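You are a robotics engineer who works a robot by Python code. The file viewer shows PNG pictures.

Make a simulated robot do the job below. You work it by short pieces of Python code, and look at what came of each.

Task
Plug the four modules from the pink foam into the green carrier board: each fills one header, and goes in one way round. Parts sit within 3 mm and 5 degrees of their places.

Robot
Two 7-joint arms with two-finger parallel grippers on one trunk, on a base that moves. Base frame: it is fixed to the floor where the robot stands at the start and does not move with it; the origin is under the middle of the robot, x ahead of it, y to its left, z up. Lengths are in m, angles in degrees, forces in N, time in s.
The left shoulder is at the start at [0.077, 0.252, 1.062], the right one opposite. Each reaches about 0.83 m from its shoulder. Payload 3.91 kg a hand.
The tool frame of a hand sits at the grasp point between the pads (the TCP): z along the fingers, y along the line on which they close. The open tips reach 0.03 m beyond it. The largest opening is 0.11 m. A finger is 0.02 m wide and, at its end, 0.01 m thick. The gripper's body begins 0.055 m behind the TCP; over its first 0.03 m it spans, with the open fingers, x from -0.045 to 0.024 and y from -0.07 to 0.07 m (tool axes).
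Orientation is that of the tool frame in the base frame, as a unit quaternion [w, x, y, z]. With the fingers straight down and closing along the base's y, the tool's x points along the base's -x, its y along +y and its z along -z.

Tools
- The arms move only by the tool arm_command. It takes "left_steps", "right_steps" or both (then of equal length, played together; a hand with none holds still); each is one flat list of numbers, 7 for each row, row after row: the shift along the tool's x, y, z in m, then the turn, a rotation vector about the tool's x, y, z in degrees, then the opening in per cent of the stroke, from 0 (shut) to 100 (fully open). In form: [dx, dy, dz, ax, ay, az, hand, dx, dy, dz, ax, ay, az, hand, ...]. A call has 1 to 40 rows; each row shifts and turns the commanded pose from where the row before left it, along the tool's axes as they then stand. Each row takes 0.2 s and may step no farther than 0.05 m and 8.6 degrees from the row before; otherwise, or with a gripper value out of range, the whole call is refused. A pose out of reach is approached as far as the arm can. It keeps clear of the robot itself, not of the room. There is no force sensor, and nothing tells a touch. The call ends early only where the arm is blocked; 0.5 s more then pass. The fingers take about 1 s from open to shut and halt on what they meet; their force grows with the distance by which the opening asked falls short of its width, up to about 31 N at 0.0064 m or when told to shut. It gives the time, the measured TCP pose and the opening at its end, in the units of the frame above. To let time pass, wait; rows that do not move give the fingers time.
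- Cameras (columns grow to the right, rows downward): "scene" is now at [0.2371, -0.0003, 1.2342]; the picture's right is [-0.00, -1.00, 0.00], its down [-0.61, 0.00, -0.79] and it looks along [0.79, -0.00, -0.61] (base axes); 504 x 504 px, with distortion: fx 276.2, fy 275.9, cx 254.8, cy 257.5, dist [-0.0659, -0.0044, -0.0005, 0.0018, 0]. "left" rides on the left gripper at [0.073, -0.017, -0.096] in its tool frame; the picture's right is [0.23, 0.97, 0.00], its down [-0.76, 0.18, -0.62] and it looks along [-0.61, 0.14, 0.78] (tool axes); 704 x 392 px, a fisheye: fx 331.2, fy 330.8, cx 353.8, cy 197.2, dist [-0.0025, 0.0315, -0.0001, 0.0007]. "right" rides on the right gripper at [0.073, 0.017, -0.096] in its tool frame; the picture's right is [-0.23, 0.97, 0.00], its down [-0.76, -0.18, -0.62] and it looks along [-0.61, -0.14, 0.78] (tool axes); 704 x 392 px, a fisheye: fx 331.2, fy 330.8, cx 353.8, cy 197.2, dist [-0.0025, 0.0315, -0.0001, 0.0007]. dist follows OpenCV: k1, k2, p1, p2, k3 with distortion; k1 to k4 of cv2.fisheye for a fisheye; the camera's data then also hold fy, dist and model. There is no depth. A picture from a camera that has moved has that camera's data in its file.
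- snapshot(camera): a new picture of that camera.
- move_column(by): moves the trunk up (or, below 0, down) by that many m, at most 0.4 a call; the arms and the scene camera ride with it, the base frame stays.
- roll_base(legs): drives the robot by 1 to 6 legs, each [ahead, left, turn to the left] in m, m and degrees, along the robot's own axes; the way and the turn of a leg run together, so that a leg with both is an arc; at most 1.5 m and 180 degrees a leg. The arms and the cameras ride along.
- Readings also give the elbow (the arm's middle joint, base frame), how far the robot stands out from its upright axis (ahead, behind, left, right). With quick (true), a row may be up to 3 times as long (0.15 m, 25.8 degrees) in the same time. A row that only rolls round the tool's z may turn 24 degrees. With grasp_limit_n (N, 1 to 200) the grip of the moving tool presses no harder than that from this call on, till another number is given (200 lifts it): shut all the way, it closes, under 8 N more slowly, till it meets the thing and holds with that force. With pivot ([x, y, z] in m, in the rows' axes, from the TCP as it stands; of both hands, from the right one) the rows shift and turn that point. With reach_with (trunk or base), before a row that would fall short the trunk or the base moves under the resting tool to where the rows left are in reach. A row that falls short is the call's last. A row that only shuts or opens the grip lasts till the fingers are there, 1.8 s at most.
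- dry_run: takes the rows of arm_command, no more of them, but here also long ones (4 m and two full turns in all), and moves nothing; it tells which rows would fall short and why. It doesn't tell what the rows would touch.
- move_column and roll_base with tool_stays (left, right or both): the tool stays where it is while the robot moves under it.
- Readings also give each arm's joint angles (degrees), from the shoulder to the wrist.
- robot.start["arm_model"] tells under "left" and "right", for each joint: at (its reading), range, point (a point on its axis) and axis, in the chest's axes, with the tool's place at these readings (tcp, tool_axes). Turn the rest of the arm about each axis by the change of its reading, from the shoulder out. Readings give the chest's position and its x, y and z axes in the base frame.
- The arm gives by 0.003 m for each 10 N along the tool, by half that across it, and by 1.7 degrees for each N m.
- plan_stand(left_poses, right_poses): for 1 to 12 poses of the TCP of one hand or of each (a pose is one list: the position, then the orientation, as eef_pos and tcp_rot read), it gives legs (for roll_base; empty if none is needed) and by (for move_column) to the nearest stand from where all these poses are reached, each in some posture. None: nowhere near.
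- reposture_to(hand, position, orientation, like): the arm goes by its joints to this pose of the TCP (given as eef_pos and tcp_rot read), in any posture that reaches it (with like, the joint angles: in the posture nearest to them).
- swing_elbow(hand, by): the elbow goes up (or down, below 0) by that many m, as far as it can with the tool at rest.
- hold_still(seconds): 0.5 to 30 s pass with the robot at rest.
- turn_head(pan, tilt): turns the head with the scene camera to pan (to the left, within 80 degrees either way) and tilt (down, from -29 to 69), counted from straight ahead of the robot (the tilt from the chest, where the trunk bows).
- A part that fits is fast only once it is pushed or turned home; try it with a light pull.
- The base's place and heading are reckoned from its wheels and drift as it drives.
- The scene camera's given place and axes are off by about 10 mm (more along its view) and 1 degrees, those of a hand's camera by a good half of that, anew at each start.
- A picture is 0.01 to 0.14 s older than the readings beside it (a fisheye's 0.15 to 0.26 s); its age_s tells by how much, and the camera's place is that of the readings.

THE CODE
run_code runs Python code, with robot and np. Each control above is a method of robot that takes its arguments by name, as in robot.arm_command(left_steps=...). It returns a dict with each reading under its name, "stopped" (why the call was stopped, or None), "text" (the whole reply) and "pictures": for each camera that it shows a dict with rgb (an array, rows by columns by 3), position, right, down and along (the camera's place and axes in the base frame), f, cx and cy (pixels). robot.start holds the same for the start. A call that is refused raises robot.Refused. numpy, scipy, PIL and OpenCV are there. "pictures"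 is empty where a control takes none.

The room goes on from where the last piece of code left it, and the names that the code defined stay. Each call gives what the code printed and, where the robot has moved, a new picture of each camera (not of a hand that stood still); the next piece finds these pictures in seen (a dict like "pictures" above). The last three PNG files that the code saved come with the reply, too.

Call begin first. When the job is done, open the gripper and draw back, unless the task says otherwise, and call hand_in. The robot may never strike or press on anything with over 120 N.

Request:
begin()

```text
The code runs in /workdir/runs/start0.
time: 0.0
left_eef_pos: [0.4874, 0.234, 1.0576]
left_tcp_rot: [0.0, 0.0, 1.0, 0.001]
left_opening: 0.11
left_joint angles: [130.7, 44.0, -68.5, 101.8, -77.5, 115.2, -118.1]
left_elbow: [0.3316, 0.4654, 1.1086]
right_eef_pos: [0.348, -0.1087, 1.0492]
right_tcp_rot: [0.0, 0.0, 1.0, 0.001]
right_opening: 0.1101
right_joint angles: [126.0, 27.2, -58.2, 124.0, -66.9, 115.2, -77.0]
right_elbow: [0.3843, -0.3834, 1.0999]
trunk travel left (down, up): [-0.325, 0.189]
robot x, y, heading: [0.0035, 0.0026, 0.1]
stands out: [0.537, 0.311, 0.539, 0.455]
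chest position: [0.061, -0.0007, 1.073]
chest axes: [[0.8457, 0.0, -0.5337], [0.0, 1.0, 0.0], [0.5337, 0.0, 0.8457]]
head pan, tilt: [-0.2, 37.7]
at 0 s; pictures: scene, right, left
```

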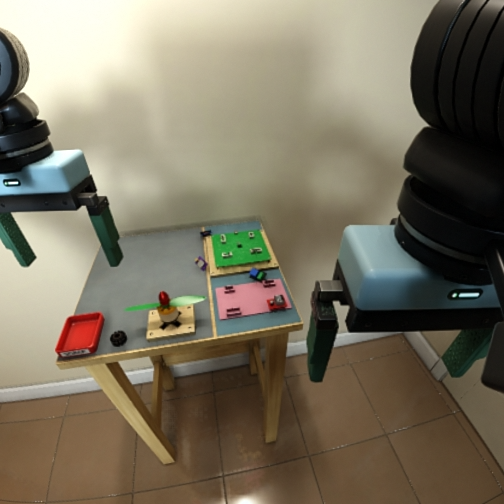

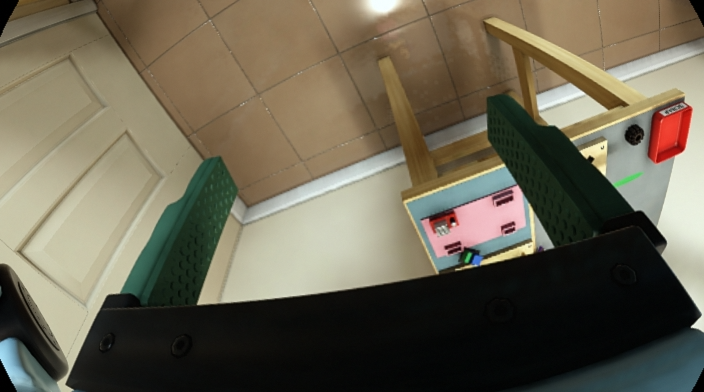

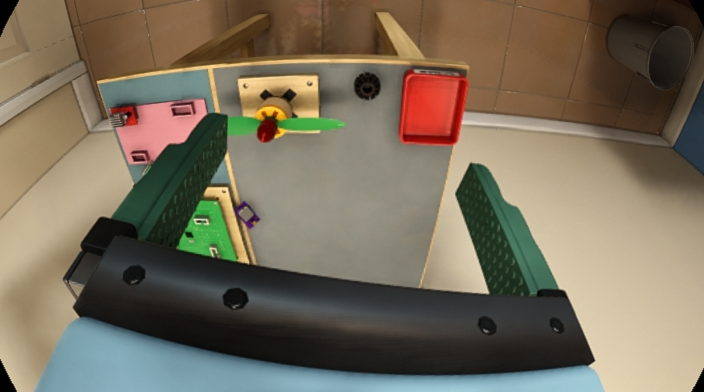

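```python
import cv2, json
from PIL import Image
print(robot.start.keys())
for k,v in robot.start.items():
    if k not in('pictures','text'): print(k, v)
for c,p in robot.start['pictures'].items():
    print(c,{k:v for k,v in p.items() if k!='rgb'})
def save(img,name,box=None,s=1):
    if box: img=img[box[1]:box[3],box[0]:box[2]]
    if s!=1: img=cv2.resize(img,None,fx=s,fy=s,interpolation=cv2.INTER_CUBIC)
    Image.fromarray(img).save(name)
save(robot.start['pictures']['scene']['rgb'],'a.png',(140,200,320,360),6)
```

```text
dict_keys(['stopped', 'text', 'time', 'left_eef_pos', 'left_tcp_rot', 'left_opening', 'left_joint angles', 'left_elbow', 'right_eef_pos', 'right_tcp_rot', 'right_opening', 'right_joint angles', 'right_elbow', 'trunk travel left (down, up)', 'robot x, y, heading', 'stands out', 'chest position', 'chest axes', 'head pan, tilt', 'pictures', 'arm_model'])
stopped None
time 0.0
left_eef_pos [0.4874, 0.234, 1.0576]
left_tcp_rot [0.0, 0.0, 1.0, 0.001]
left_opening 0.11
left_joint angles [130.7, 44.0, -68.5, 101.8, -77.5, 115.2, -118.1]
left_elbow [0.3316, 0.4654, 1.1086]
right_eef_pos [0.348, -0.1087, 1.0492]
right_tcp_rot [0.0, 0.0, 1.0, 0.001]
right_opening 0.1101
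right_joint angles [126.0, 27.2, -58.2, 124.0, -66.9, 115.2, -77.0]
right_elbow [0.3843, -0.3834, 1.0999]
trunk travel left (down, up) [-0.325, 0.189]
robot x, y, heading [0.0035, 0.0026, 0.1]
stands out [0.537, 0.311, 0.539, 0.455]
chest position [0.061, -0.0007, 1.073]
chest axes [[0.8457, 0.0, -0.5337], [0.0, 1.0, 0.0], [0.5337, 0.0, 0.8457]]
head pan, tilt [-0.2, 37.7]
arm_model {'left': {'at': [130.67, 43.96, -68.54, 101.81, -77.45, 115.16, -118.14], 'range': [[-66.0, 170.0], [-23.0, 147.0], [-147.0, 147.0], [2.0, 144.0], [-164.0, 164.0], [-115.0, 115.0], [-172.0, 172.0]], 'point': [[0.02, 0.182, 0.0], [0.02, 0.252, 0.0], [0.0745, 0.3213, 0.0468], [0.2092, 0.4629, 0.1771], [0.24, 0.4008, 0.2529], [0.2682, 0.2341, 0.3757], [0.2975, 0.2341, 0.3292]], 'axis': [[0.0, -1.0, 0.0], [-0.6517, 0.0, 0.7585], [-0.546, -0.6942, -0.4691], [0.7991, -0.2633, -0.5404], [-0.1346, 0.7978, -0.5877], [0.7455, 0.4722, 0.4703], [-0.5336, 0.0001, 0.8457]], 'slides': [False, False, False, False, False, False, False], 'tcp': [0.3695, 0.2341, 0.215], 'tool_axes': [[-0.8457, -0.0008, -0.5336], [-0.0006, 1.0, -0.0005], [0.5336, -0.0001, -0.8457]]}, 'right': {'at': [125.99, 27.18, -58.19, 123.98, -66.88, 115.16, -77.03], 'range': [[-66.0, 170.0], [-23.0, 147.0], [-147.0, 147.0], [2.0, 144.0], [-164.0, 164.0], [-115.0, 115.0], [-172.0, 172.0]], 'point': [[0.02, -0.182, 0.0], [0.02, -0.252, 0.0], [0.0919, -0.2976, 0.0522], [0.2597, -0.3813, 0.1936], [0.2385, -0.2933, 0.2422], [0.1552, -0.109, 0.2946], [0.1846, -0.109, 0.2481]], 'axis': [[0.0, -1.0, 0.0], [0.5876, 0.0, -0.8092], [0.7198, -0.4568, 0.5227], [-0.6942, -0.4689, 0.5461], [-0.3987, 0.8822, 0.2507], [-0.8237, -0.2243, -0.5207], [0.5344, -0.0003, -0.8453]], 'slides': [False, False, False, False, False, False, False], 'tcp': [0.2567, -0.1091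, 0.134], 'tool_axes': [[-0.8453, 0.0002, -0.5344], [0.0003, 1.0, -0.0001], [0.5344, -0.0003, -0.8453]]}}
scene {'position': array([ 2.3710e-01, -3.0000e-04,  1.2342e+00]), 'right': array([-0.0026, -1.    ,  0.    ]), 'down': array([-0.6121,  0.0016, -0.7908]), 'along': array([ 0.7908, -0.0021, -0.6121]), 'f': 276.2, 'cx': 254.8, 'cy': 257.5, 'fy': 275.9, 'dist': array([-0.0659, -0.0044, -0.0005,  0.0018,  0.    ]), 'model': 'radial', 'age_s': 0.093}
right {'position': array([ 0.2761, -0.0926,  1.1442]), 'right': array([2.273e-01, 9.738e-01, 2.000e-04]), 'down': array([ 0.7615, -0.1779,  0.6232]), 'along': array([ 0.6069, -0.1415, -0.782 ]), 'f': 331.2, 'cx': 353.8, 'cy': 197.2, 'fy': 330.8, 'dist': array([-0.0025,  0.0315, -0.0001,  0.0007]), 'model': 'fisheye', 'age_s': 0.224}
left {'position': array([0.4156, 0.2168, 1.1548]), 'right': array([-2.271e-01,  9.739e-01, -7.000e-04]), 'down': array([0.7618, 0.178 , 0.6228]), 'along': array([ 0.6066,  0.1409, -0.7824]), 'f': 331.2, 'cx': 353.8, 'cy': 197.2, 'fy': 330.8, 'dist': array([-0.0025,  0.0315, -0.0001,  0.0007]), 'model': 'fisheye', 'age_s': 0.219}
at 0 s; pictures: a.png
```

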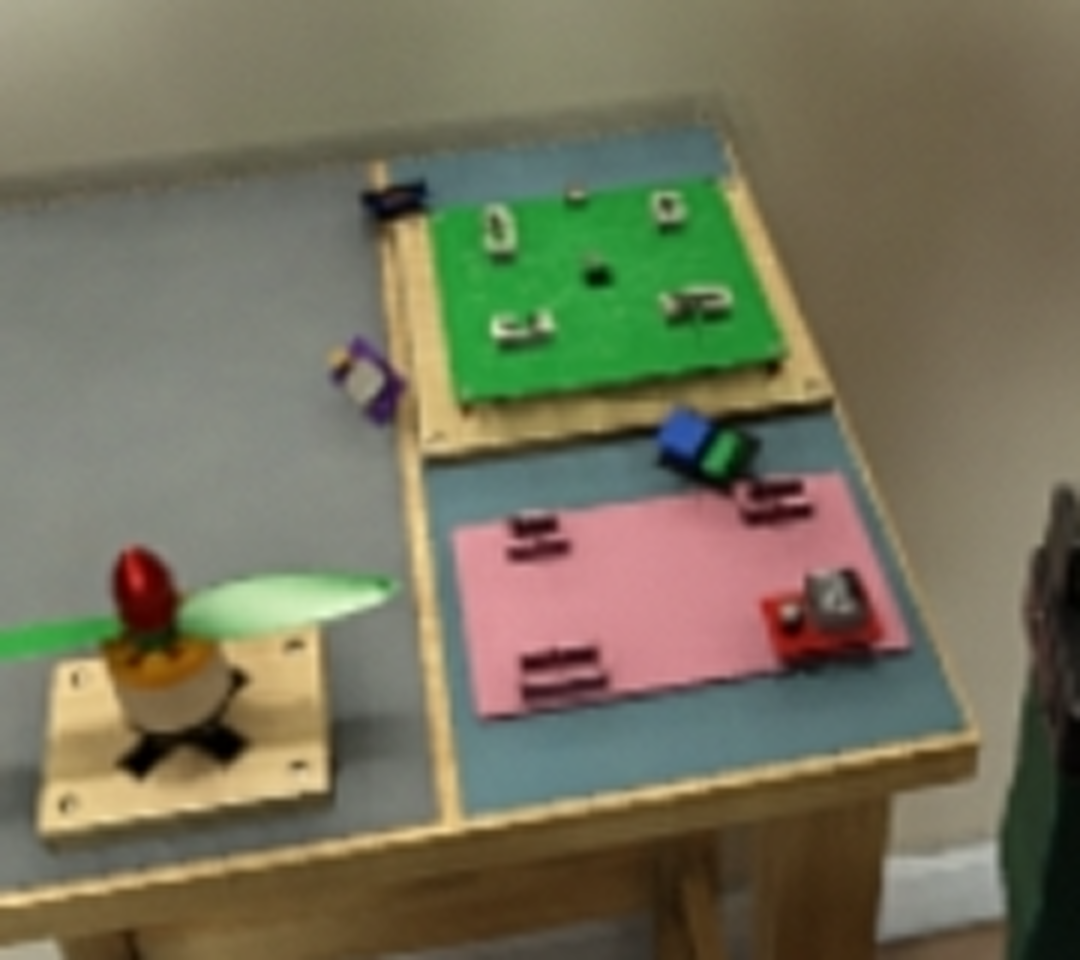

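```python
from scipy.spatial.transform import Rotation as Rot
np.set_printoptions(precision=4,suppress=True,linewidth=150)
def Kof(p): return np.array([[p['f'],0,p['cx']],[0,p['fy'],p['cy']],[0,0,1.]])
def Rof(p): return np.stack([p['right'],p['down'],p['along']],1)
def ray_cam(p,uv):
    uv=np.asarray(uv,float).reshape(-1,1,2)
    if p['model']=='fisheye':
        x=(uv[:,0,0]-p['cx'])/p['f']; y=(uv[:,0,1]-p['cy'])/p['fy']
        rd=np.hypot(x,y); th=rd.copy(); k=p['dist']
        for i in range(20):
            f=th*(1+k[0]*th**2+k[1]*th**4+k[2]*th**6+k[3]*th**8)-rd
            df=1+3*k[0]*th**2+5*k[1]*th**4+7*k[2]*th**6+9*k[3]*th**8
            th-=f/df
        s=np.sin(th)/np.maximum(rd,1e-9)
        d=np.stack([x*s,y*s,np.cos(th)],1)
    else:
        n=cv2.undistortPoints(uv,Kof(p),np.array(p['dist']))[:,0]
        d=np.c_[n,np.ones(len(n))]; d/=np.linalg.norm(d,axis=1)[:,None]
    return d
def ray(p,uv): return ray_cam(p,uv)@Rof(p).T
def proj_cam(p,Q):
    if p['model']=='fisheye':
        r=np.hypot(Q[:,0],Q[:,1]); th=np.arctan2(r,Q[:,2]); k=p['dist']
        rd=th*(1+k[0]*th**2+k[1]*th**4+k[2]*th**6+k[3]*th**8)
        s=rd/np.maximum(r,1e-12)
        return np.stack([p['cx']+p['f']*Q[:,0]*s,p['cy']+p['fy']*Q[:,1]*s],1)
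    else:
        x=Q[:,0]/Q[:,2];y=Q[:,1]/Q[:,2];k=p['dist'];r2=x*x+y*y
        rad=1+k[0]*r2+k[1]*r2*r2+k[4]*r2**3
        xd=x*rad+2*k[2]*x*y+k[3]*(r2+2*x*x); yd=y*rad+k[2]*(r2+2*y*y)+2*k[3]*x*y
        return np.stack([p['cx']+p['f']*xd,p['cy']+p['fy']*yd],1)
def proj(p,P):
    Q=(np.asarray(P,float).reshape(-1,3)-p['position'])@Rof(p)
    return proj_cam(p,Q)
def onz(p,uv,z):
    d=ray(p,uv); t=(z-p['position'][2])/d[:,2]
    return p['position']+d*t[:,None]
def tri(obs):
    A=np.zeros((3,3));b=np.zeros(3)
    for p,uv in obs:
        d=ray(p,uv)[0];M=np.eye(3)-np.outer(d,d);A+=M;b+=M@p['position']
    X=np.linalg.solve(A,b)
    return X,[np.round(proj(p,X)[0]-np.array(uv),1) for p,uv in obs]
P0=robot.start['pictures']
print(tri([(P0['scene'],(302.5,322.5)),(P0['left'],(98,81)),(P0['right'],(402,193))]))
print(tri([(P0['scene'],(219.5,319.5)),(P0['left'],(204,99))]))
print(tri([(P0['scene'],(200.5,263)),(P0['left'],(247,214))]))
print(tri([(P0['scene'],(118,338)),(P0['left'],(367,86)),(P0['right'],(634,134))]))
save(P0['left']['rgb'],'a.png',(80,50,380,280),4)
save(P0['right']['rgb'],'b.png',(390,150,590,290),6)
```

```text
(array([ 0.5762, -0.0933,  0.794 ]), [array([-0.6,  6.6]), array([ 0.8, -2.5]), array([ 0.4, 11.7])])
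(array([0.5865, 0.0701, 0.8049]), [array([-1.,  2.]), array([-2.2,  2.9])])
(array([0.7574, 0.1329, 0.808 ]), [array([-0.8,  2.2]), array([-1.9,  3.3])])
(array([0.5248, 0.2545, 0.8162]), [array([-5.1,  5.4]), array([-1.7, -2.9]), array([-2.3,  9.2])])
at 0 s; pictures: a.png, b.png
```

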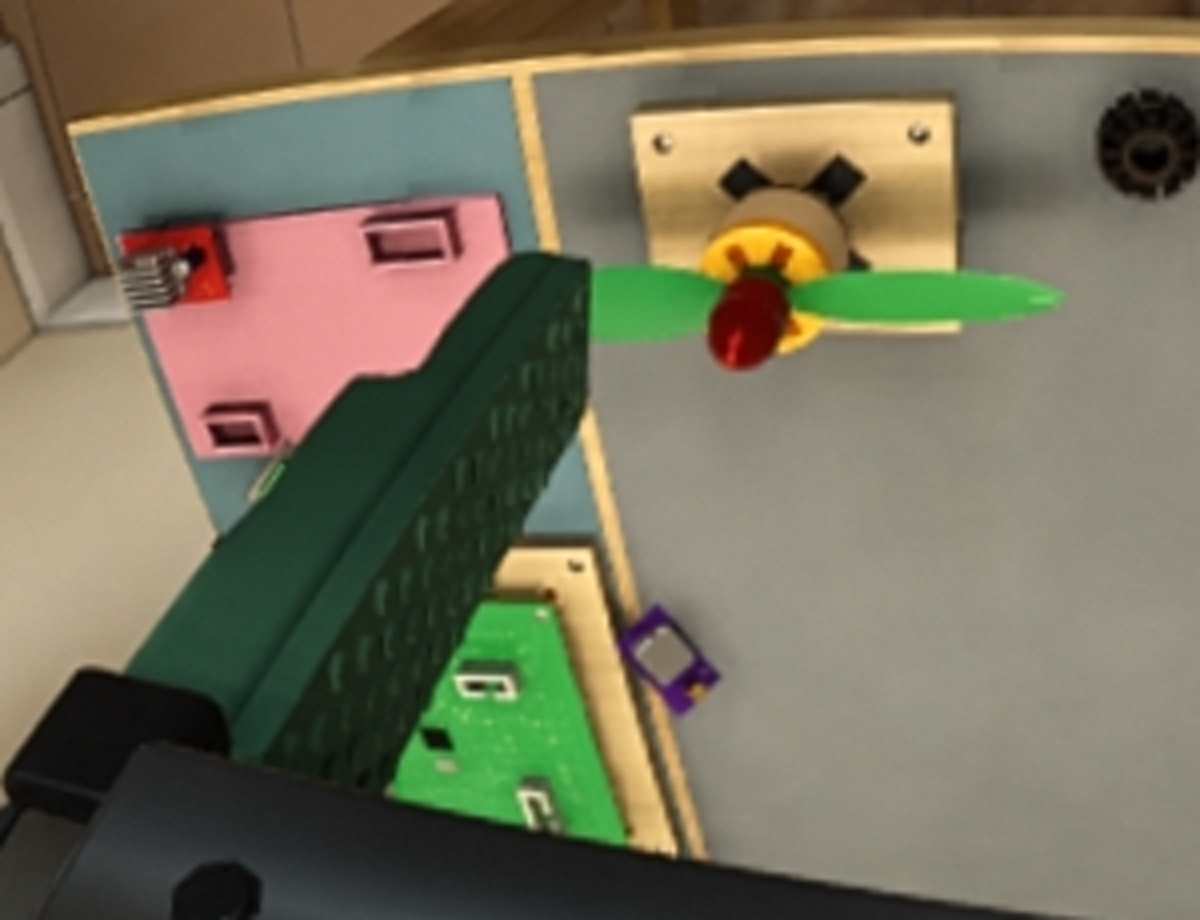

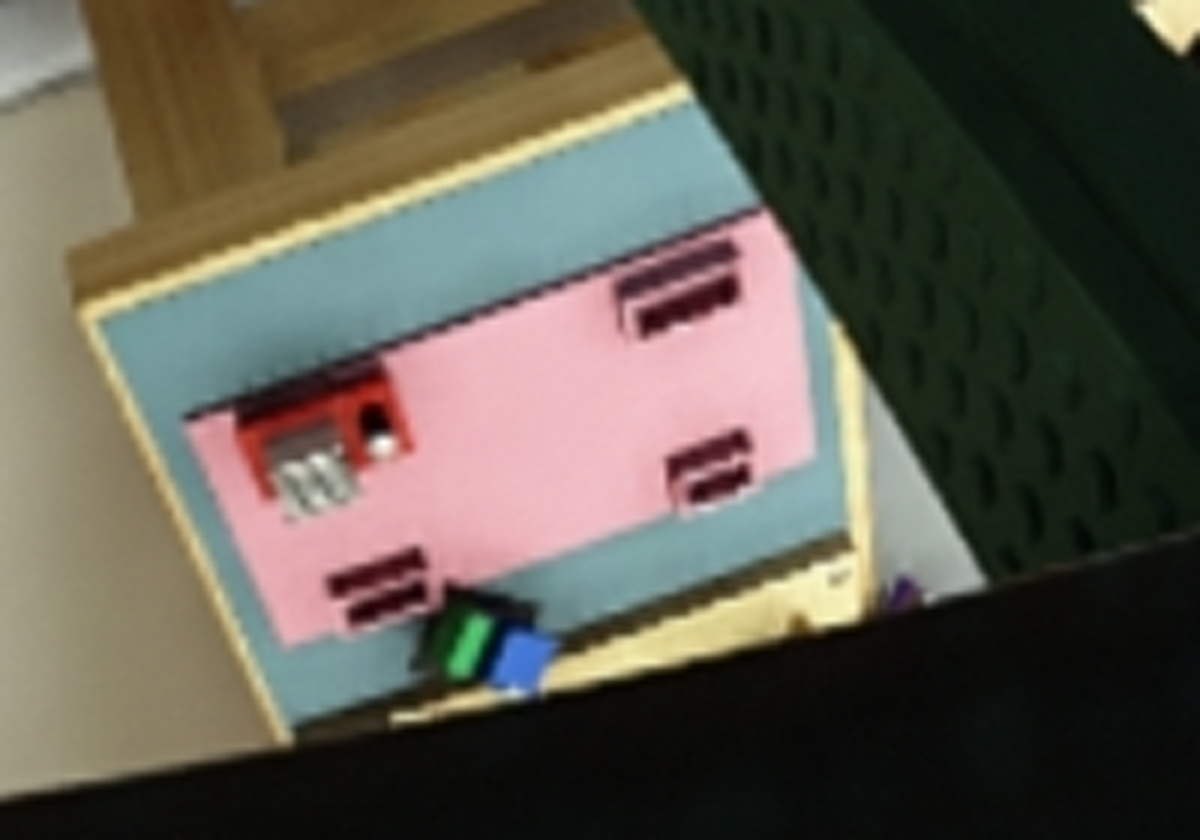

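```python
S=P0['scene']
for n,uv in dict(FR=(302.5,322.5),FL=(56,363),BR=(260,220),BL=(104,235),foamFL=(219.5,319.5),foamFR=(292,308),foamBL=(215.5,288),foamBR=(280,279),red=(277,304),blue=(258,276),purple=(201,264),dark=(206,234),brdFL=(217,267),brdFR=(271,259),brdBL=(212,235),brdBR=(261,230),prop=(165,318)).items():
    print(n,onz(S,uv,0.80)[0])
q=[0,0,1,0]
print(robot.plan_stand(right_poses=[[0.6,-0.07,0.83]+q,[0.88,0.15,0.83]+q,[0.88,-0.05,0.95]+q,[0.62,-0.05,0.98]+q]))
print(robot.plan_stand(left_poses=[[0.6,-0.07,0.83]+q,[0.88,0.15,0.83]+q,[0.88,-0.05,0.95]+q,[0.62,-0.05,0.98]+q]))
r=robot.turn_head(pan=0,tilt=69)
print(r['text'])
```

```text
FR [ 0.5876 -0.0955  0.8   ]
FL [0.4909 0.3543 0.8   ]
BR [ 0.9893 -0.0185  0.8   ]
BL [0.9075 0.4429 0.8   ]
foamFL [0.5956 0.0694 0.8   ]
foamFR [ 0.6258 -0.0787  0.8   ]
foamBL [0.6859 0.0871 0.8   ]
foamBR [ 0.7158 -0.0604  0.8   ]
red [ 0.6372 -0.0482  0.8   ]
blue [ 0.7265 -0.0092  0.8   ]
purple [0.7718 0.1328 0.8   ]
dark [0.9097 0.1393 0.8   ]
brdFL [0.76   0.0914 0.8   ]
brdFR [ 0.7917 -0.0431  0.8   ]
brdBL [0.9043 0.1212 0.8   ]
brdBR [ 0.9307 -0.0204  0.8   ]
prop [0.5986 0.1803 0.8   ]
{'stopped': None, 'text': 'legs: [[0.15, 0.15, 0.0], [0.0, 0.0, 60.0]]\nby: 0.1', 'legs': [[0.15, 0.15, 0.0], [0.0, 0.0, 60.0]], 'by': 0.1, 'pictures': {}}
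{'stopped': None, 'text': 'legs: [[0.3, -0.15, 0.0]]\nby: 0.0', 'legs': [[0.3, -0.15, 0.0]], 'by': 0.0, 'pictures': {}}
time: 1.3
left_eef_pos: [0.4874, 0.234, 1.0576]
left_tcp_rot: [0.0, 0.0, 1.0, 0.001]
left_opening: 0.11
left_joint angles: [130.7, 44.0, -68.5, 101.8, -77.5, 115.2, -118.1]
left_elbow: [0.3316, 0.4654, 1.1086]
right_eef_pos: [0.348, -0.1087, 1.0492]
right_tcp_rot: [0.001, 0.0, 1.0, 0.001]
right_opening: 0.1101
right_joint angles: [126.0, 27.2, -58.2, 124.0, -66.9, 115.2, -77.0]
right_elbow: [0.3843, -0.3834, 1.0999]
trunk travel left (down, up): [-0.325, 0.189]
robot x, y, heading: [0.0035, 0.0026, 0.1]
stands out: [0.537, 0.311, 0.539, 0.455]
chest position: [0.061, -0.0007, 1.073]
chest axes: [[0.8457, 0.0, -0.5337], [0.0, 1.0, 0.0], [0.5337, 0.0, 0.8457]]
head pan, tilt: [0.0, 63.9]
cut short: leg 1
at 1 s; pictures: scene
```

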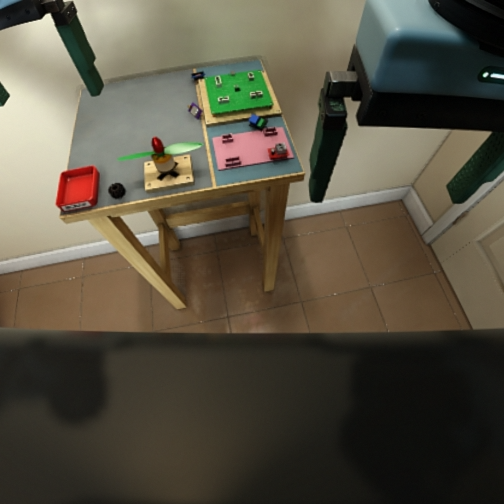

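```python
ST=dict(robot.start)
LOG=[]
def upd(r):
    for k,v in r.items():
        if k not in ('pictures',): ST[k]=v
    if r.get('stopped'): print('STOPPED:',r['stopped'])
    return r
def q2R(q): return Rot.from_quat([q[1],q[2],q[3],q[0]]).as_matrix()
def R2q(R):
    q=Rot.from_matrix(R).as_quat(); return [float(q[3]),float(q[0]),float(q[1]),float(q[2])]
def pose(h): return np.array(ST[h+'_eef_pos'],float),q2R(ST[h+'_tcp_rot'])
RD=np.array([[-1,0,0],[0,1,0],[0,0,-1.]])
def Rz(a): return Rot.from_euler('z',a,degrees=True).as_matrix()
def Ry(a): return Rot.from_euler('y',a,degrees=True).as_matrix()
def Rx(a): return Rot.from_euler('x',a,degrees=True).as_matrix()
def down(yaw,pitch=0,roll=0): return Rz(yaw)@RD@Ry(pitch)@Rx(roll)
GR={'left':100,'right':100}
def rows_to(p0,R0,p1,R1,g,step=0.04,astep=8.0,n=None):
    rv=Rot.from_matrix(R0.T@R1).as_rotvec()
    ang=np.degrees(np.linalg.norm(rv)); dist=np.linalg.norm(p1-p0)
    if n is None: n=max(1,int(np.ceil(max(dist/step,ang/astep)-1e-9)))
    rows=[];R=R0.copy()
    for i in range(n):
        d=R.T@((p1-p0)/n)
        rows.append(list(d)+list(np.degrees(rv/n))+[g])
        R=R@Rot.from_rotvec(rv/n).as_matrix()
    return rows
def flat(rows): return [float(x) for r in rows for x in r]
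def yaw_of(R):
    M=R@RD.T; return np.degrees(np.arctan2(M[1,0],M[0,0]))
def show(h):
    p,R=pose(h); print(h,'t',ST['time'],'p',p,'yaw %.2f'%yaw_of(R),'z',R[:,2],'open',ST[h+'_opening'],'q',ST[h+'_joint angles'])
def go(h,p1=None,R1=None,g=None,step=0.04,astep=8.0,dry=False,via=(),**kw):
    p0,R0=pose(h)
    p1=p0 if p1 is None else np.array(p1,float); R1=R0 if R1 is None else R1
    gg=GR[h] if g is None else g
    rows=[]
    for (pv,Rv) in list(via)+[(p1,R1)]:
        pv=np.array(pv,float)
        rows+=rows_to(p0,R0,pv,Rv,gg,step,astep); p0,R0=pv,Rv
    if dry:
        r=robot.dry_run(**{h+'_steps':flat(rows)}); print(r['text']); return r
    GR[h]=gg
    for i in range(0,len(rows),40):
        r=upd(robot.arm_command(**{h+'_steps':flat(rows[i:i+40])},**kw))
        if r.get('stopped'): break
    p,R=pose(h)
    e=np.linalg.norm(p-p1); ea=np.degrees(Rot.from_matrix(R.T@R1).magnitude())
    show(h); print('   err mm',(p-p1)*1000,'deg %.2f'%ea)
    if e>0.004 or ea>2: print(r['text'])
    return r
r=upd(robot.turn_head(pan=-50,tilt=45))
save(r['pictures']['scene']['rgb'],'a.png',None,2)
S2=r['pictures']['scene']
r=go('right',[0.36,-0.15,1.03],down(90))
print(r['text']); print(r['pictures'].keys())
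```

```text
Traceback (most recent call last):
  File "code4", line 54, in <module>
    save(r['pictures']['scene']['rgb'],'a.png',None,2)
         ~~~~~~~~~~~~~^^^^^^^^^
KeyError: 'scene'
at 3 s; pictures: scene
```

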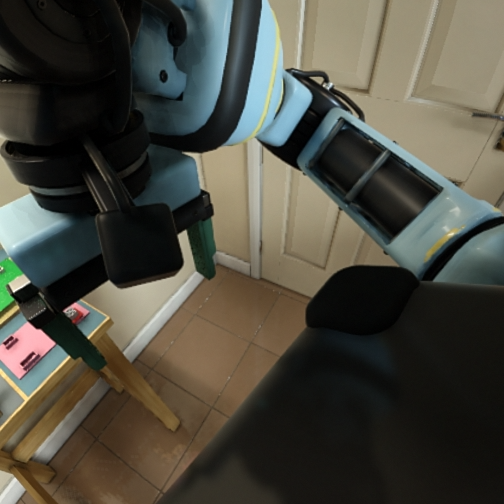

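```python
S2=seen['scene']
print(onz(S2,[(255,278),(217,262),(175,428)],0.0))
r=upd(robot.turn_head(pan=0,tilt=45))
go('right',[0.38,-0.15,1.0],down(90),dry=True)
r=go('right',[0.38,-0.15,1.0],down(90))
print(r['text']); print(r['pictures'].keys())
```

```text
[[ 0.8731 -0.8777  0.    ]
 [ 1.136  -0.8266  0.    ]
 [ 0.6117 -0.0716  0.    ]]
right hand would fall short: row 12 (row 12: joint 6, 7 at its end (1 is at the shoulder); short by 0.004 m and 4.0 degrees; another posture of the arm reaches the last pose; with reach_with the robot looks for a place from which the rows are in reach)
right t 7.4 p [ 0.3784 -0.1487  1.0032] yaw 85.06 z [-0.0015 -0.0014 -1.    ] open 0.1101 q [119.2, 35.7, -59.5, 125.7, -74.4, 114.6, -172.4]
   err mm [-1.6  1.3  3.2] deg 4.95
time: 7.4
left_eef_pos: [0.4856, 0.2339, 1.0581]
left_tcp_rot: [0.0, -0.001, 1.0, 0.001]
left_opening: 0.11
left_joint angles: [131.4, 43.9, -68.6, 101.5, -77.1, 115.4, -118.1]
left_elbow: [0.3329, 0.4604, 1.1085]
right_eef_pos: [0.3784, -0.1487, 1.0032]
right_tcp_rot: [-0.001, -0.676, 0.737, 0.0]
right_opening: 0.1101
right_joint angles: [119.2, 35.7, -59.5, 125.7, -74.4, 114.6, -172.4]
right_elbow: [0.3636, -0.428, 1.057]
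right hand out of reach, approached as far as the arm can: row 12 (row 12: joint 6, 7 at its end (1 is at the shoulder); short by 0.004 m and 5.0 degrees)
right joints allow a turn about the tool's z of: [360.0, 0.0]
trunk travel left (down, up): [-0.325, 0.189]
robot x, y, heading: [0.0035, 0.0026, 0.1]
stands out: [0.537, 0.312, 0.539, 0.5]
chest position: [0.06, 0.0006, 1.0684]
chest axes: [[0.8439, 0.0, -0.5365], [0.0, 1.0, 0.0], [0.5365, 0.0, 0.8439]]
head pan, tilt: [0.0, 45.0]
time: 7.4
left_eef_pos: [0.4856, 0.2339, 1.0581]
left_tcp_rot: [0.0, -0.001, 1.0, 0.001]
left_opening: 0.11
left_joint angles: [131.4, 43.9, -68.6, 101.5, -77.1, 115.4, -118.1]
left_elbow: [0.3329, 0.4604, 1.1085]
right_eef_pos: [0.3784, -0.1487, 1.0032]
right_tcp_rot: [-0.001, -0.676, 0.737, 0.0]
right_opening: 0.1101
right_joint angles: [119.2, 35.7, -59.5, 125.7, -74.4, 114.6, -172.4]
right_elbow: [0.3636, -0.428, 1.057]
right hand out of reach, approached as far as the arm can: row 12 (row 12: joint 6, 7 at its end (1 is at the shoulder); short by 0.004 m and 5.0 degrees)
right joints allow a turn about the tool's z of: [360.0, 0.0]
trunk travel left (down, up): [-0.325, 0.189]
robot x, y, heading: [0.0035, 0.0026, 0.1]
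stands out: [0.537, 0.312, 0.539, 0.5]
chest position: [0.06, 0.0006, 1.0684]
chest axes: [[0.8439, 0.0, -0.5365], [0.0, 1.0, 0.0], [0.5365, 0.0, 0.8439]]
head pan, tilt: [0.0, 45.0]
dict_keys([])
at 7 s; pictures: scene, right
```

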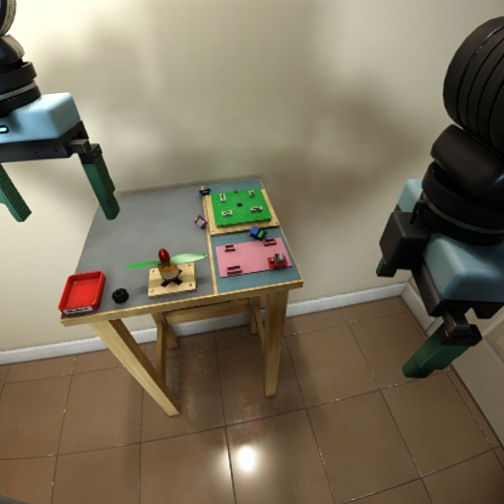

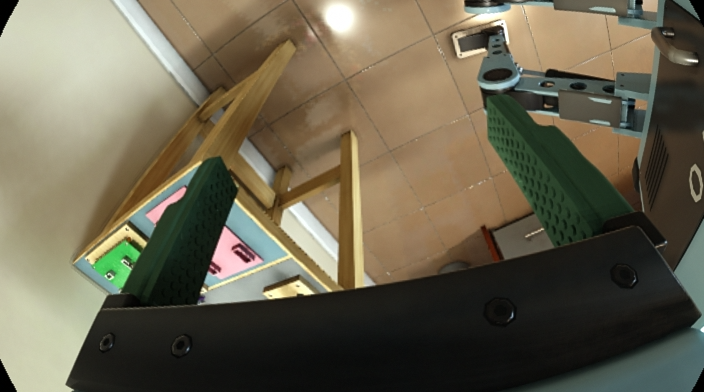

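```python
Rr=seen['right']
print(onz(Rr,[(455,35),(458,58),(508,25)],0.02))
for z in (0.3,0.4,0.5): print(z,onz(Rr,[(480,80)],z))
print(onz(Rr,[(290,42),(349,132)],0.0))
save(Rr['rgb'],'a.png',(400,0,704,200),3)
r=robot.snapshot(camera='right'); print(r.keys(), r['text'])
```

```text
[[ 0.0977  0.0558  0.02  ]
 [ 0.1033  0.1369  0.02  ]
 [-0.0938  0.0585  0.02  ]]
0.3 [[0.1209 0.1164 0.3   ]]
0.4 [[0.1504 0.0743 0.4   ]]
0.5 [[0.1798 0.0321 0.5   ]]
[[ 0.6221 -0.0748  0.    ]
 [ 0.5454  0.312   0.    ]]
dict_keys(['stopped', 'text', 'taken', 'pictures']) taken
at 7 s; pictures: a.png
```

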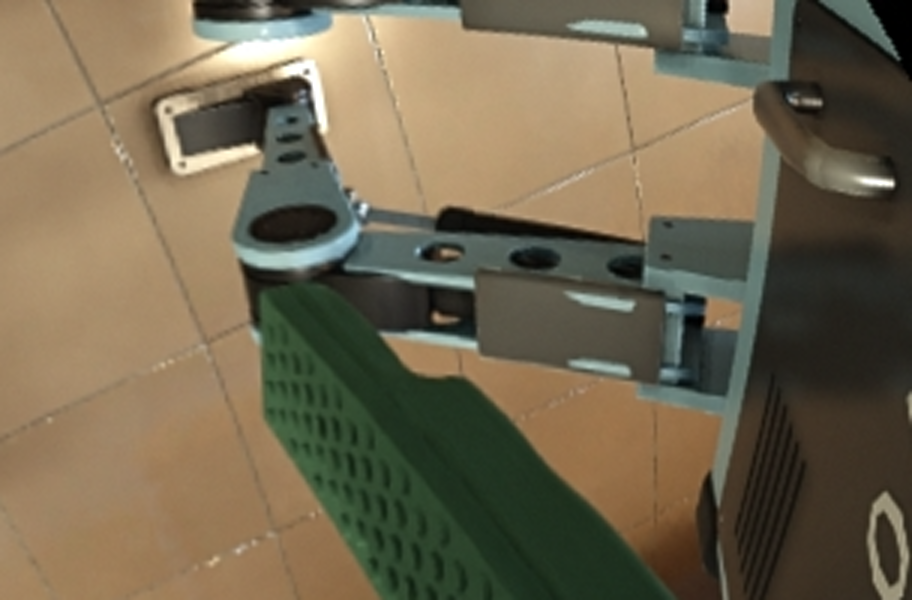

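```python
print(tri([(P0['scene'],(163.5,293)),(P0['left'],(264,139))]))
r=go('right',[0.38,-0.15,1.0],down(0))
r=upd(robot.move_column(by=0.05)); print(r['text'])
r=upd(robot.roll_base(legs=[[0.20,0.06,0],[0,0,12]])); print(r['text'])
```

```text
(array([0.5819, 0.1641, 0.8824]), [array([-1.3,  2.2]), array([-2.8,  3.7])])
right t 10.0 p [ 0.3805 -0.1493  0.9984] yaw 0.23 z [ 0.    -0.006 -1.   ] open 0.1101 q [134.4, 41.3, -82.0, 126.4, -72.2, 97.5, -93.3]
   err mm [ 0.5  0.7 -1.6] deg 0.41
time: 11.2
left_eef_pos: [0.4869, 0.2354, 1.1067]
left_tcp_rot: [-0.001, 0.0, 1.0, 0.001]
left_opening: 0.11
left_joint angles: [123.3, 43.1, -67.0, 100.6, -80.4, 115.4, -119.5]
left_elbow: [0.3284, 0.4586, 1.1616]
right_eef_pos: [0.381, -0.1497, 1.048]
right_tcp_rot: [0.0, -0.002, 1.0, 0.0]
right_opening: 0.1101
right_joint angles: [110.7, 35.8, -59.4, 124.9, -79.2, 114.9, -90.4]
right_elbow: [0.3524, -0.4299, 1.1046]
trunk travel left (down, up): [-0.39, 0.124]
robot x, y, heading: [0.0036, 0.0026, 0.1]
stands out: [0.538, 0.295, 0.536, 0.501]
chest position: [0.0485, -0.0001, 1.1335]
chest axes: [[0.8841, 0.0, -0.4672], [0.0, 1.0, 0.0], [0.4672, 0.0, 0.8841]]
head pan, tilt: [0.0, 45.0]
time: 13.7
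left_eef_pos: [0.6291, 0.39, 1.108]
left_tcp_rot: [0.0, -0.102, 0.995, 0.0]
left_opening: 0.11
left_joint angles: [123.3, 43.1, -67.0, 100.6, -80.4, 115.4, -119.5]
left_elbow: [0.4233, 0.5774, 1.161]
right_eef_pos: [0.6021, -0.0091, 1.0488]
right_tcp_rot: [0.0, -0.107, 0.994, 0.0]
right_opening: 0.1101
right_joint angles: [110.9, 35.8, -59.5, 124.9, -79.1, 114.9, -90.4]
right_elbow: [0.6336, -0.287, 1.106]
trunk travel left (down, up): [-0.389, 0.126]
robot x, y, heading: [0.2027, 0.0595, 12.0]
stands out: [0.538, 0.295, 0.536, 0.501]
chest position: [0.2476, 0.0705, 1.1327]
chest axes: [[0.8655, 0.181, -0.467], [-0.2046, 0.9788, 0.0002], [0.4572, 0.0953, 0.8843]]
head pan, tilt: [0.0, 45.0]
at 14 s; pictures: scene, right, left
```

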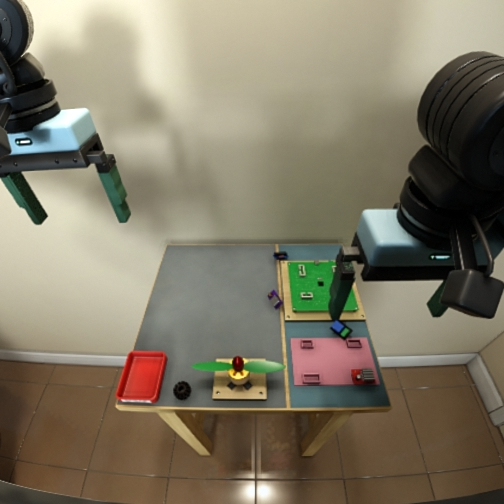

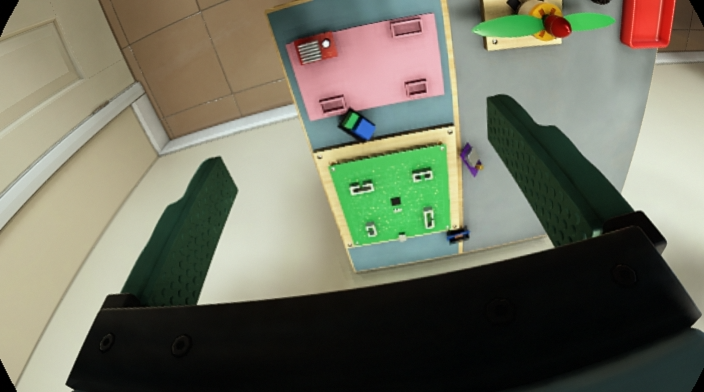

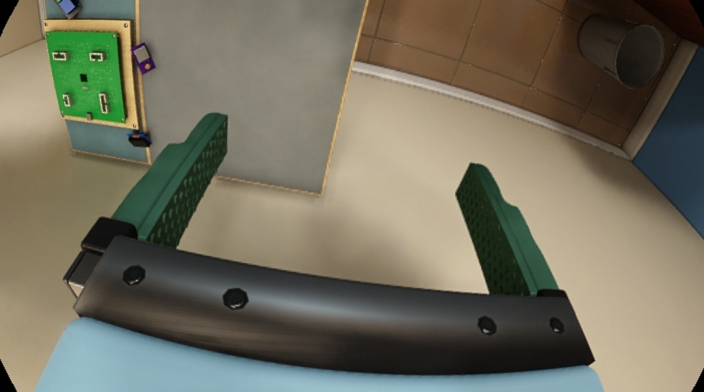

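```python
r=upd(robot.roll_base(legs=[[0.105,-0.02,0]])); print(r['text'])
for p in ([0.89,0.135,0.83],[0.89,0.135,0.92],[0.63,-0.05,0.83],[0.89,0.0,0.86]):
    go('right',p,down(12),dry=True)
```

```text
time: 15.3
left_eef_pos: [0.736, 0.3918, 1.1073]
left_tcp_rot: [0.0, -0.102, 0.995, 0.0]
left_opening: 0.11
left_joint angles: [123.3, 43.1, -67.0, 100.6, -80.4, 115.4, -119.5]
left_elbow: [0.5303, 0.5787, 1.1615]
right_eef_pos: [0.7103, -0.0046, 1.0493]
right_tcp_rot: [0.0, -0.106, 0.994, 0.0]
right_opening: 0.1101
right_joint angles: [110.9, 35.8, -59.5, 124.9, -79.1, 114.9, -90.4]
right_elbow: [0.7368, -0.2843, 1.1055]
trunk travel left (down, up): [-0.389, 0.126]
robot x, y, heading: [0.3056, 0.0619, 12.0]
stands out: [0.539, 0.294, 0.536, 0.501]
chest position: [0.3546, 0.0724, 1.1352]
chest axes: [[0.8652, 0.1803, -0.468], [-0.2039, 0.979, 0.0002], [0.4582, 0.0953, 0.8837]]
head pan, tilt: [0.0, 45.0]
every row is in reach
every row is in reach
every row is in reach
every row is in reach
at 15 s; pictures: scene, right, left
```

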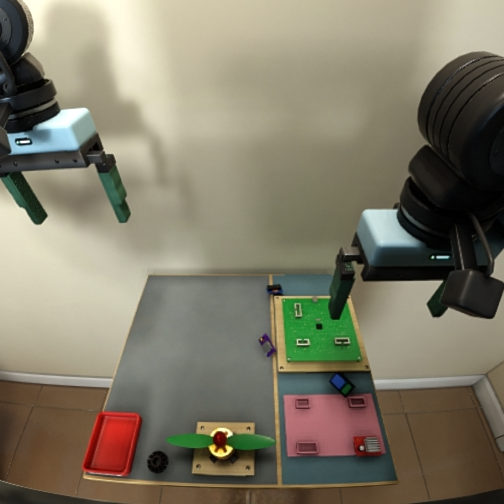

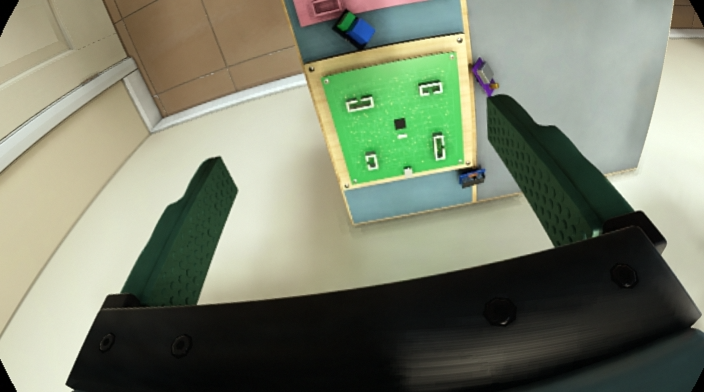

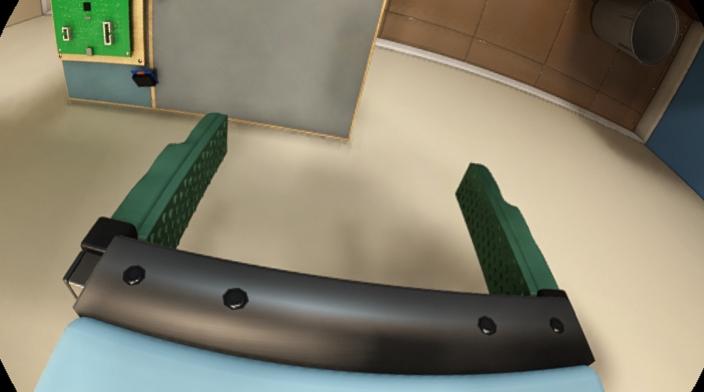

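```python
import pickle
U=np.array([np.cos(np.radians(12)),np.sin(np.radians(12)),0]); V=np.array([-U[1],U[0],0]); Z=np.array([0,0,1.])
O=np.array([0.5876,-0.0955,0])
def W(u,v,z): return O+u*U+v*V+z*Z
def T(P):
    P=np.asarray(P,float)-O; return np.stack([P@U,P@V,P[...,2]],-1)
PICS=[]
def snap(h,tag='',wait=0.5):
    if wait: upd(robot.hold_still(seconds=wait))
    p=dict(robot.snapshot(camera=h)['pictures'][h])
    p['cam']=h; p['tag']=tag
    p['tcp']={k:pose(k) for k in('left','right')}; p['open']={k:ST[k+'_opening'] for k in('left','right')}
    p['id']=len(PICS); PICS.append(p); print('pic',p['id'],h,tag)
    return p
r=go('right',W(0.22,0.07,0.92),down(12))
p=snap('right','board')
save(p['rgb'],'a.png',(180,0,600,300),3)
```

```text
right t 16.5 p [0.7887 0.0168 0.9187] yaw 12.29 z [-0.0018 -0.0022 -1.    ] open 0.1101 q [109.8, 37.0, -83.6, 111.3, -95.2, 94.0, -106.6]
   err mm [ 0.4613 -1.9109 -1.3   ] deg 0.33
pic 0 right board
at 17 s; pictures: scene, right, a.png
```

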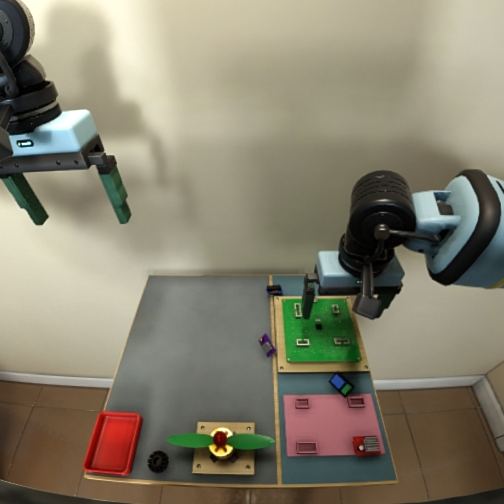

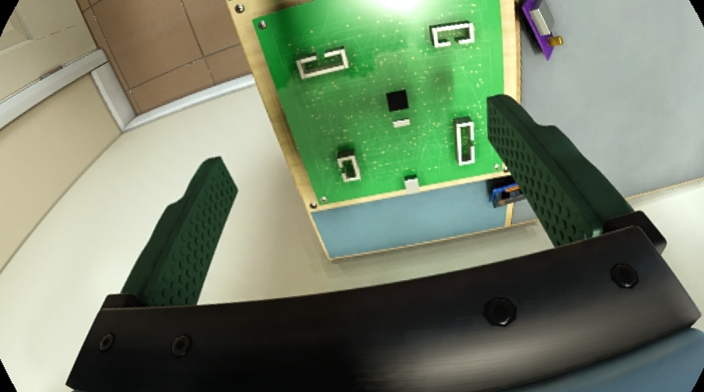

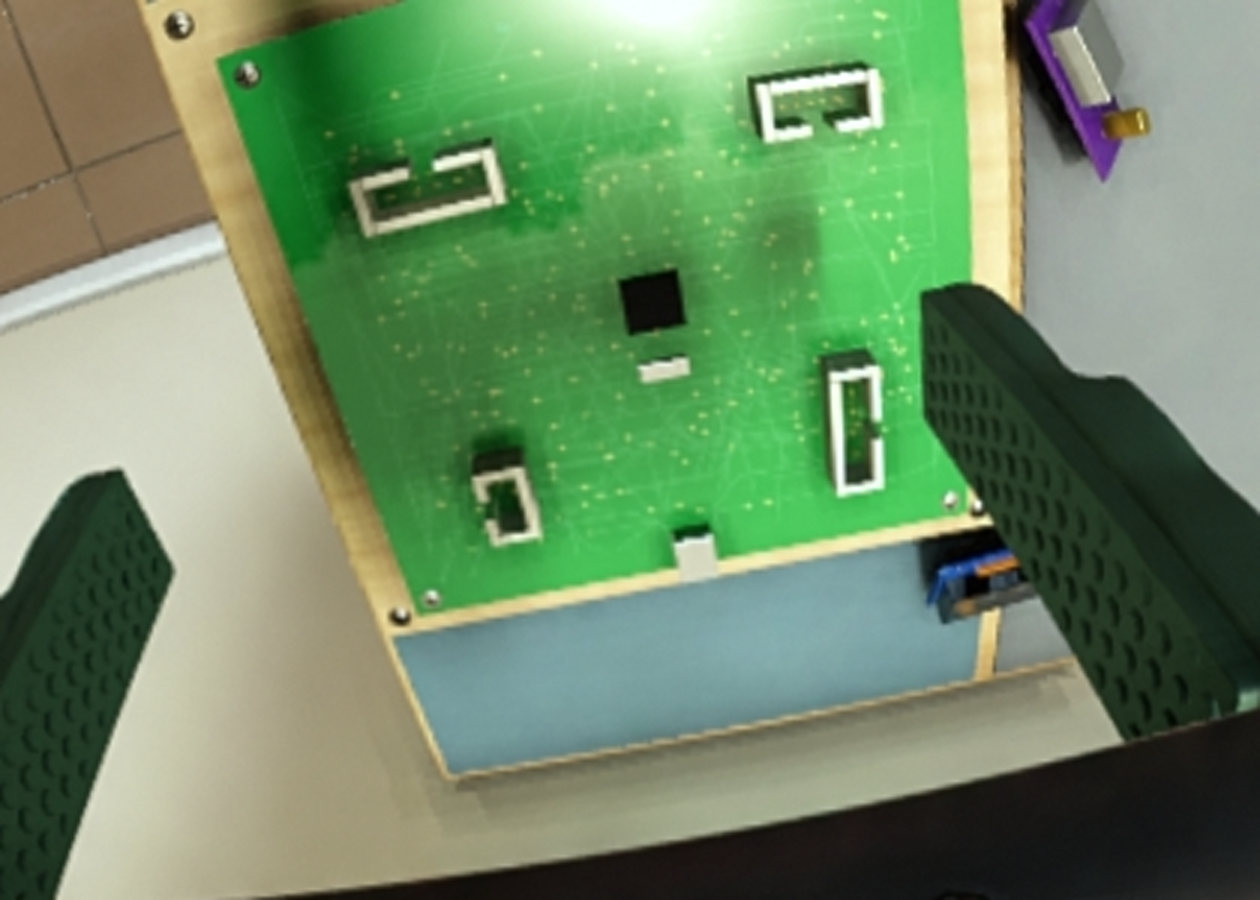

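```python
CAM={'right':np.array([0.073,0.017,-0.096]),'left':np.array([0.073,-0.017,-0.096])}
def lookpose(h,X,dist,R,off=(0,-0.18)):
    # put X on the ray at image offset (rad) from the optical axis
    p=seen[h] if h in seen else P0[h]
    a={'right':np.array([[-0.227,0.974,0],[-0.7617,-0.178,-0.623],[-0.6068,-0.1415,0.782]]),'left':np.array([[0.227,0.974,0],[-0.7617,0.178,-0.623],[-0.6068,0.1415,0.782]])}[h]
    d=a[2]+off[0]*a[0]+off[1]*a[1]; d/=np.linalg.norm(d)
    return np.asarray(X)-R@(CAM[h]+dist*d)
Xb=W(0.268,0.075,0.825)
views=[(12,0,0.20),(-30,0,0.19),(-75,0,0.19),(-120,0,0.19),(50,0,0.19)]
for yaw,pit,d in views:
    R=down(yaw,pit); P=lookpose('right',Xb,d,R); print(yaw,T(P))
    r=go('right',P,R); p=snap('right','board%d'%yaw)
im=np.vstack([np.hstack([PICS[i]['rgb'] for i in (1,2)]),np.hstack([PICS[i]['rgb'] for i in (3,4)]),np.hstack([PICS[i]['rgb'] for i in (5,0)])])
save(im,'a.png')
```

```text
12 [0.2485 0.0795 0.905 ]
right t 17.8 p [0.8132 0.0342 0.9064] yaw 11.71 z [-0.0038 -0.0024 -1.    ] open 0.1101 q [109.0, 33.0, -84.2, 103.6, -96.7, 92.8, -109.9]
   err mm [-0.9625  0.2164  1.3732] deg 0.39
pic 1 right board12
-30 [0.2593 0.0875 0.8962]
right t 19.8 p [0.8233 0.0433 0.8965] yaw -30.13 z [ 0.0033 -0.003  -1.    ] open 0.1101 q [106.7, 31.1, -82.7, 100.4, -99.1, 93.3, -69.7]
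   err mm [ 0.2692 -0.7099  0.2745] deg 0.29
pic 2 right board-30
-75 [0.2707 0.09   0.8962]
right t 21.9 p [0.835  0.0498 0.8962] yaw -75.14 z [-0.0016  0.0012 -1.    ] open 0.1101 q [106.3, 29.6, -81.3, 97.4, -99.4, 94.2, -26.5]
   err mm [ 1.3384  0.9819 -0.0255] deg 0.18
pic 3 right board-75
-120 [0.2805 0.0837 0.8962]
right t 23.9 p [0.8458 0.0433 0.8964] yaw -120.41 z [-0.002   0.0035 -1.    ] open 0.1101 q [104.4, 29.7, -78.4, 95.6, -101.0, 95.7, 16.3]
   err mm [ 1.2213 -1.4008  0.1745] deg 0.47
pic 4 right board-120
50 [0.2542 0.0686 0.8962]
right t 29.2 p [0.8202 0.0247 0.8956] yaw 49.80 z [ 0.0035 -0.0028 -1.    ] open 0.1101 q [109.8, 34.6, -86.5, 103.3, -96.9, 90.6, -149.7]
   err mm [-1.7493  0.2582 -0.6255] deg 0.33
pic 5 right board50
at 30 s; pictures: scene, right, a.png
```

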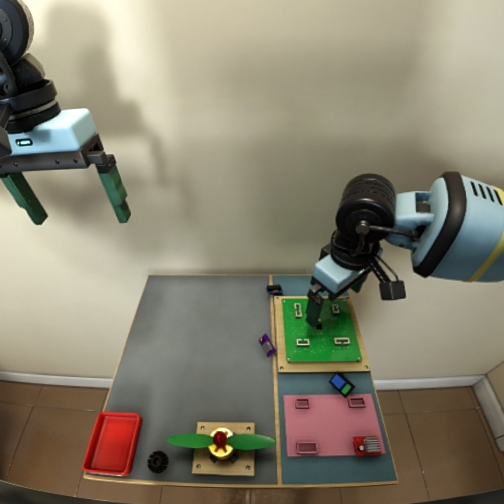

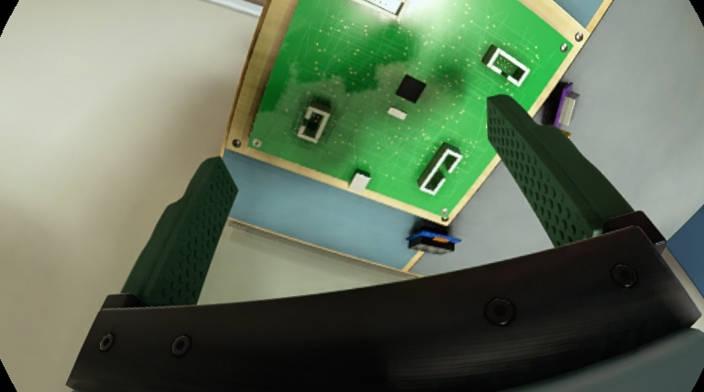

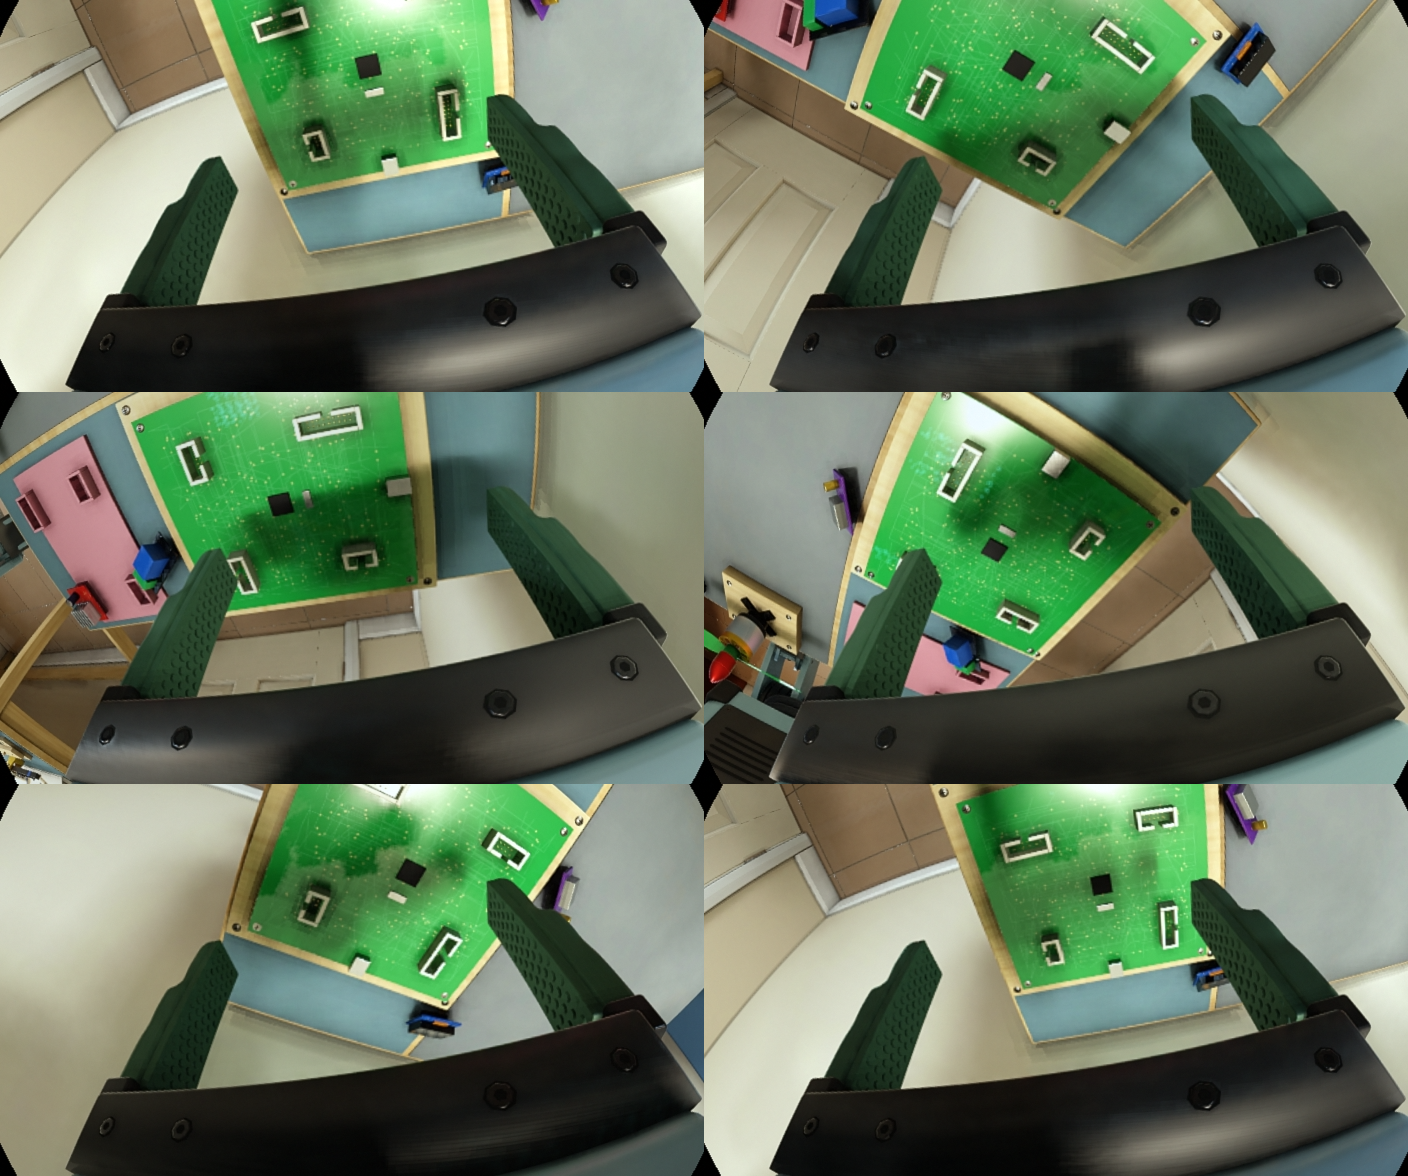

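```python
print(tri([(PICS[0],(398,100)),(PICS[1],(368,66)),(PICS[2],(1018-704,66)),(PICS[3],(280,503-392)),(PICS[4],(994-704,549-392)),(PICS[5],(410,88))]))
X,_=tri([(PICS[0],(324,199.5)),(PICS[1],(292,184)),(PICS[2],(1056-704,203)),(PICS[3],(412,580-392)),(PICS[4],(1149-704,524-392)),(PICS[5],(257,143))]);print(X,T(X),_)
def ortho(p,u0,u1,v0,v1,z,res=0.00025,interp=cv2.INTER_CUBIC):
    us=np.arange(u1,u0,-res); vs=np.arange(v1,v0,-res)
    vv,uu=np.meshgrid(vs,us)
    P=O+uu[...,None]*U+vv[...,None]*V+z*Z
    uv=proj(p,P.reshape(-1,3)).reshape(uu.shape+(2,)).astype(np.float32)
    return cv2.remap(p['rgb'],uv[...,0],uv[...,1],interp)
ims=[ortho(PICS[i],0.18,0.37,-0.01,0.18,X[2],0.0004) for i in range(6)]
save(np.vstack([np.hstack(ims[:3]),np.hstack(ims[3:])]),'a.png')
```

```text
(array([0.7918, 0.0446, 0.8136]), [array([-1.6, -2.2]), array([ 3.3, -1.3]), array([ 1.9, -0.9]), array([3.3, 2. ]), array([3. , 2.4]), array([3.2, 1.2])])
[ 0.8755 -0.0088  0.8127] [0.2997 0.0249 0.8127] [array([-1.5, -0.5]), array([ 3.6, -0.2]), array([-1.8, -0.4]), array([1.1, 0.3]), array([4., 2.]), array([ 3.1, -0.1])]
at 30 s; pictures: a.png
```

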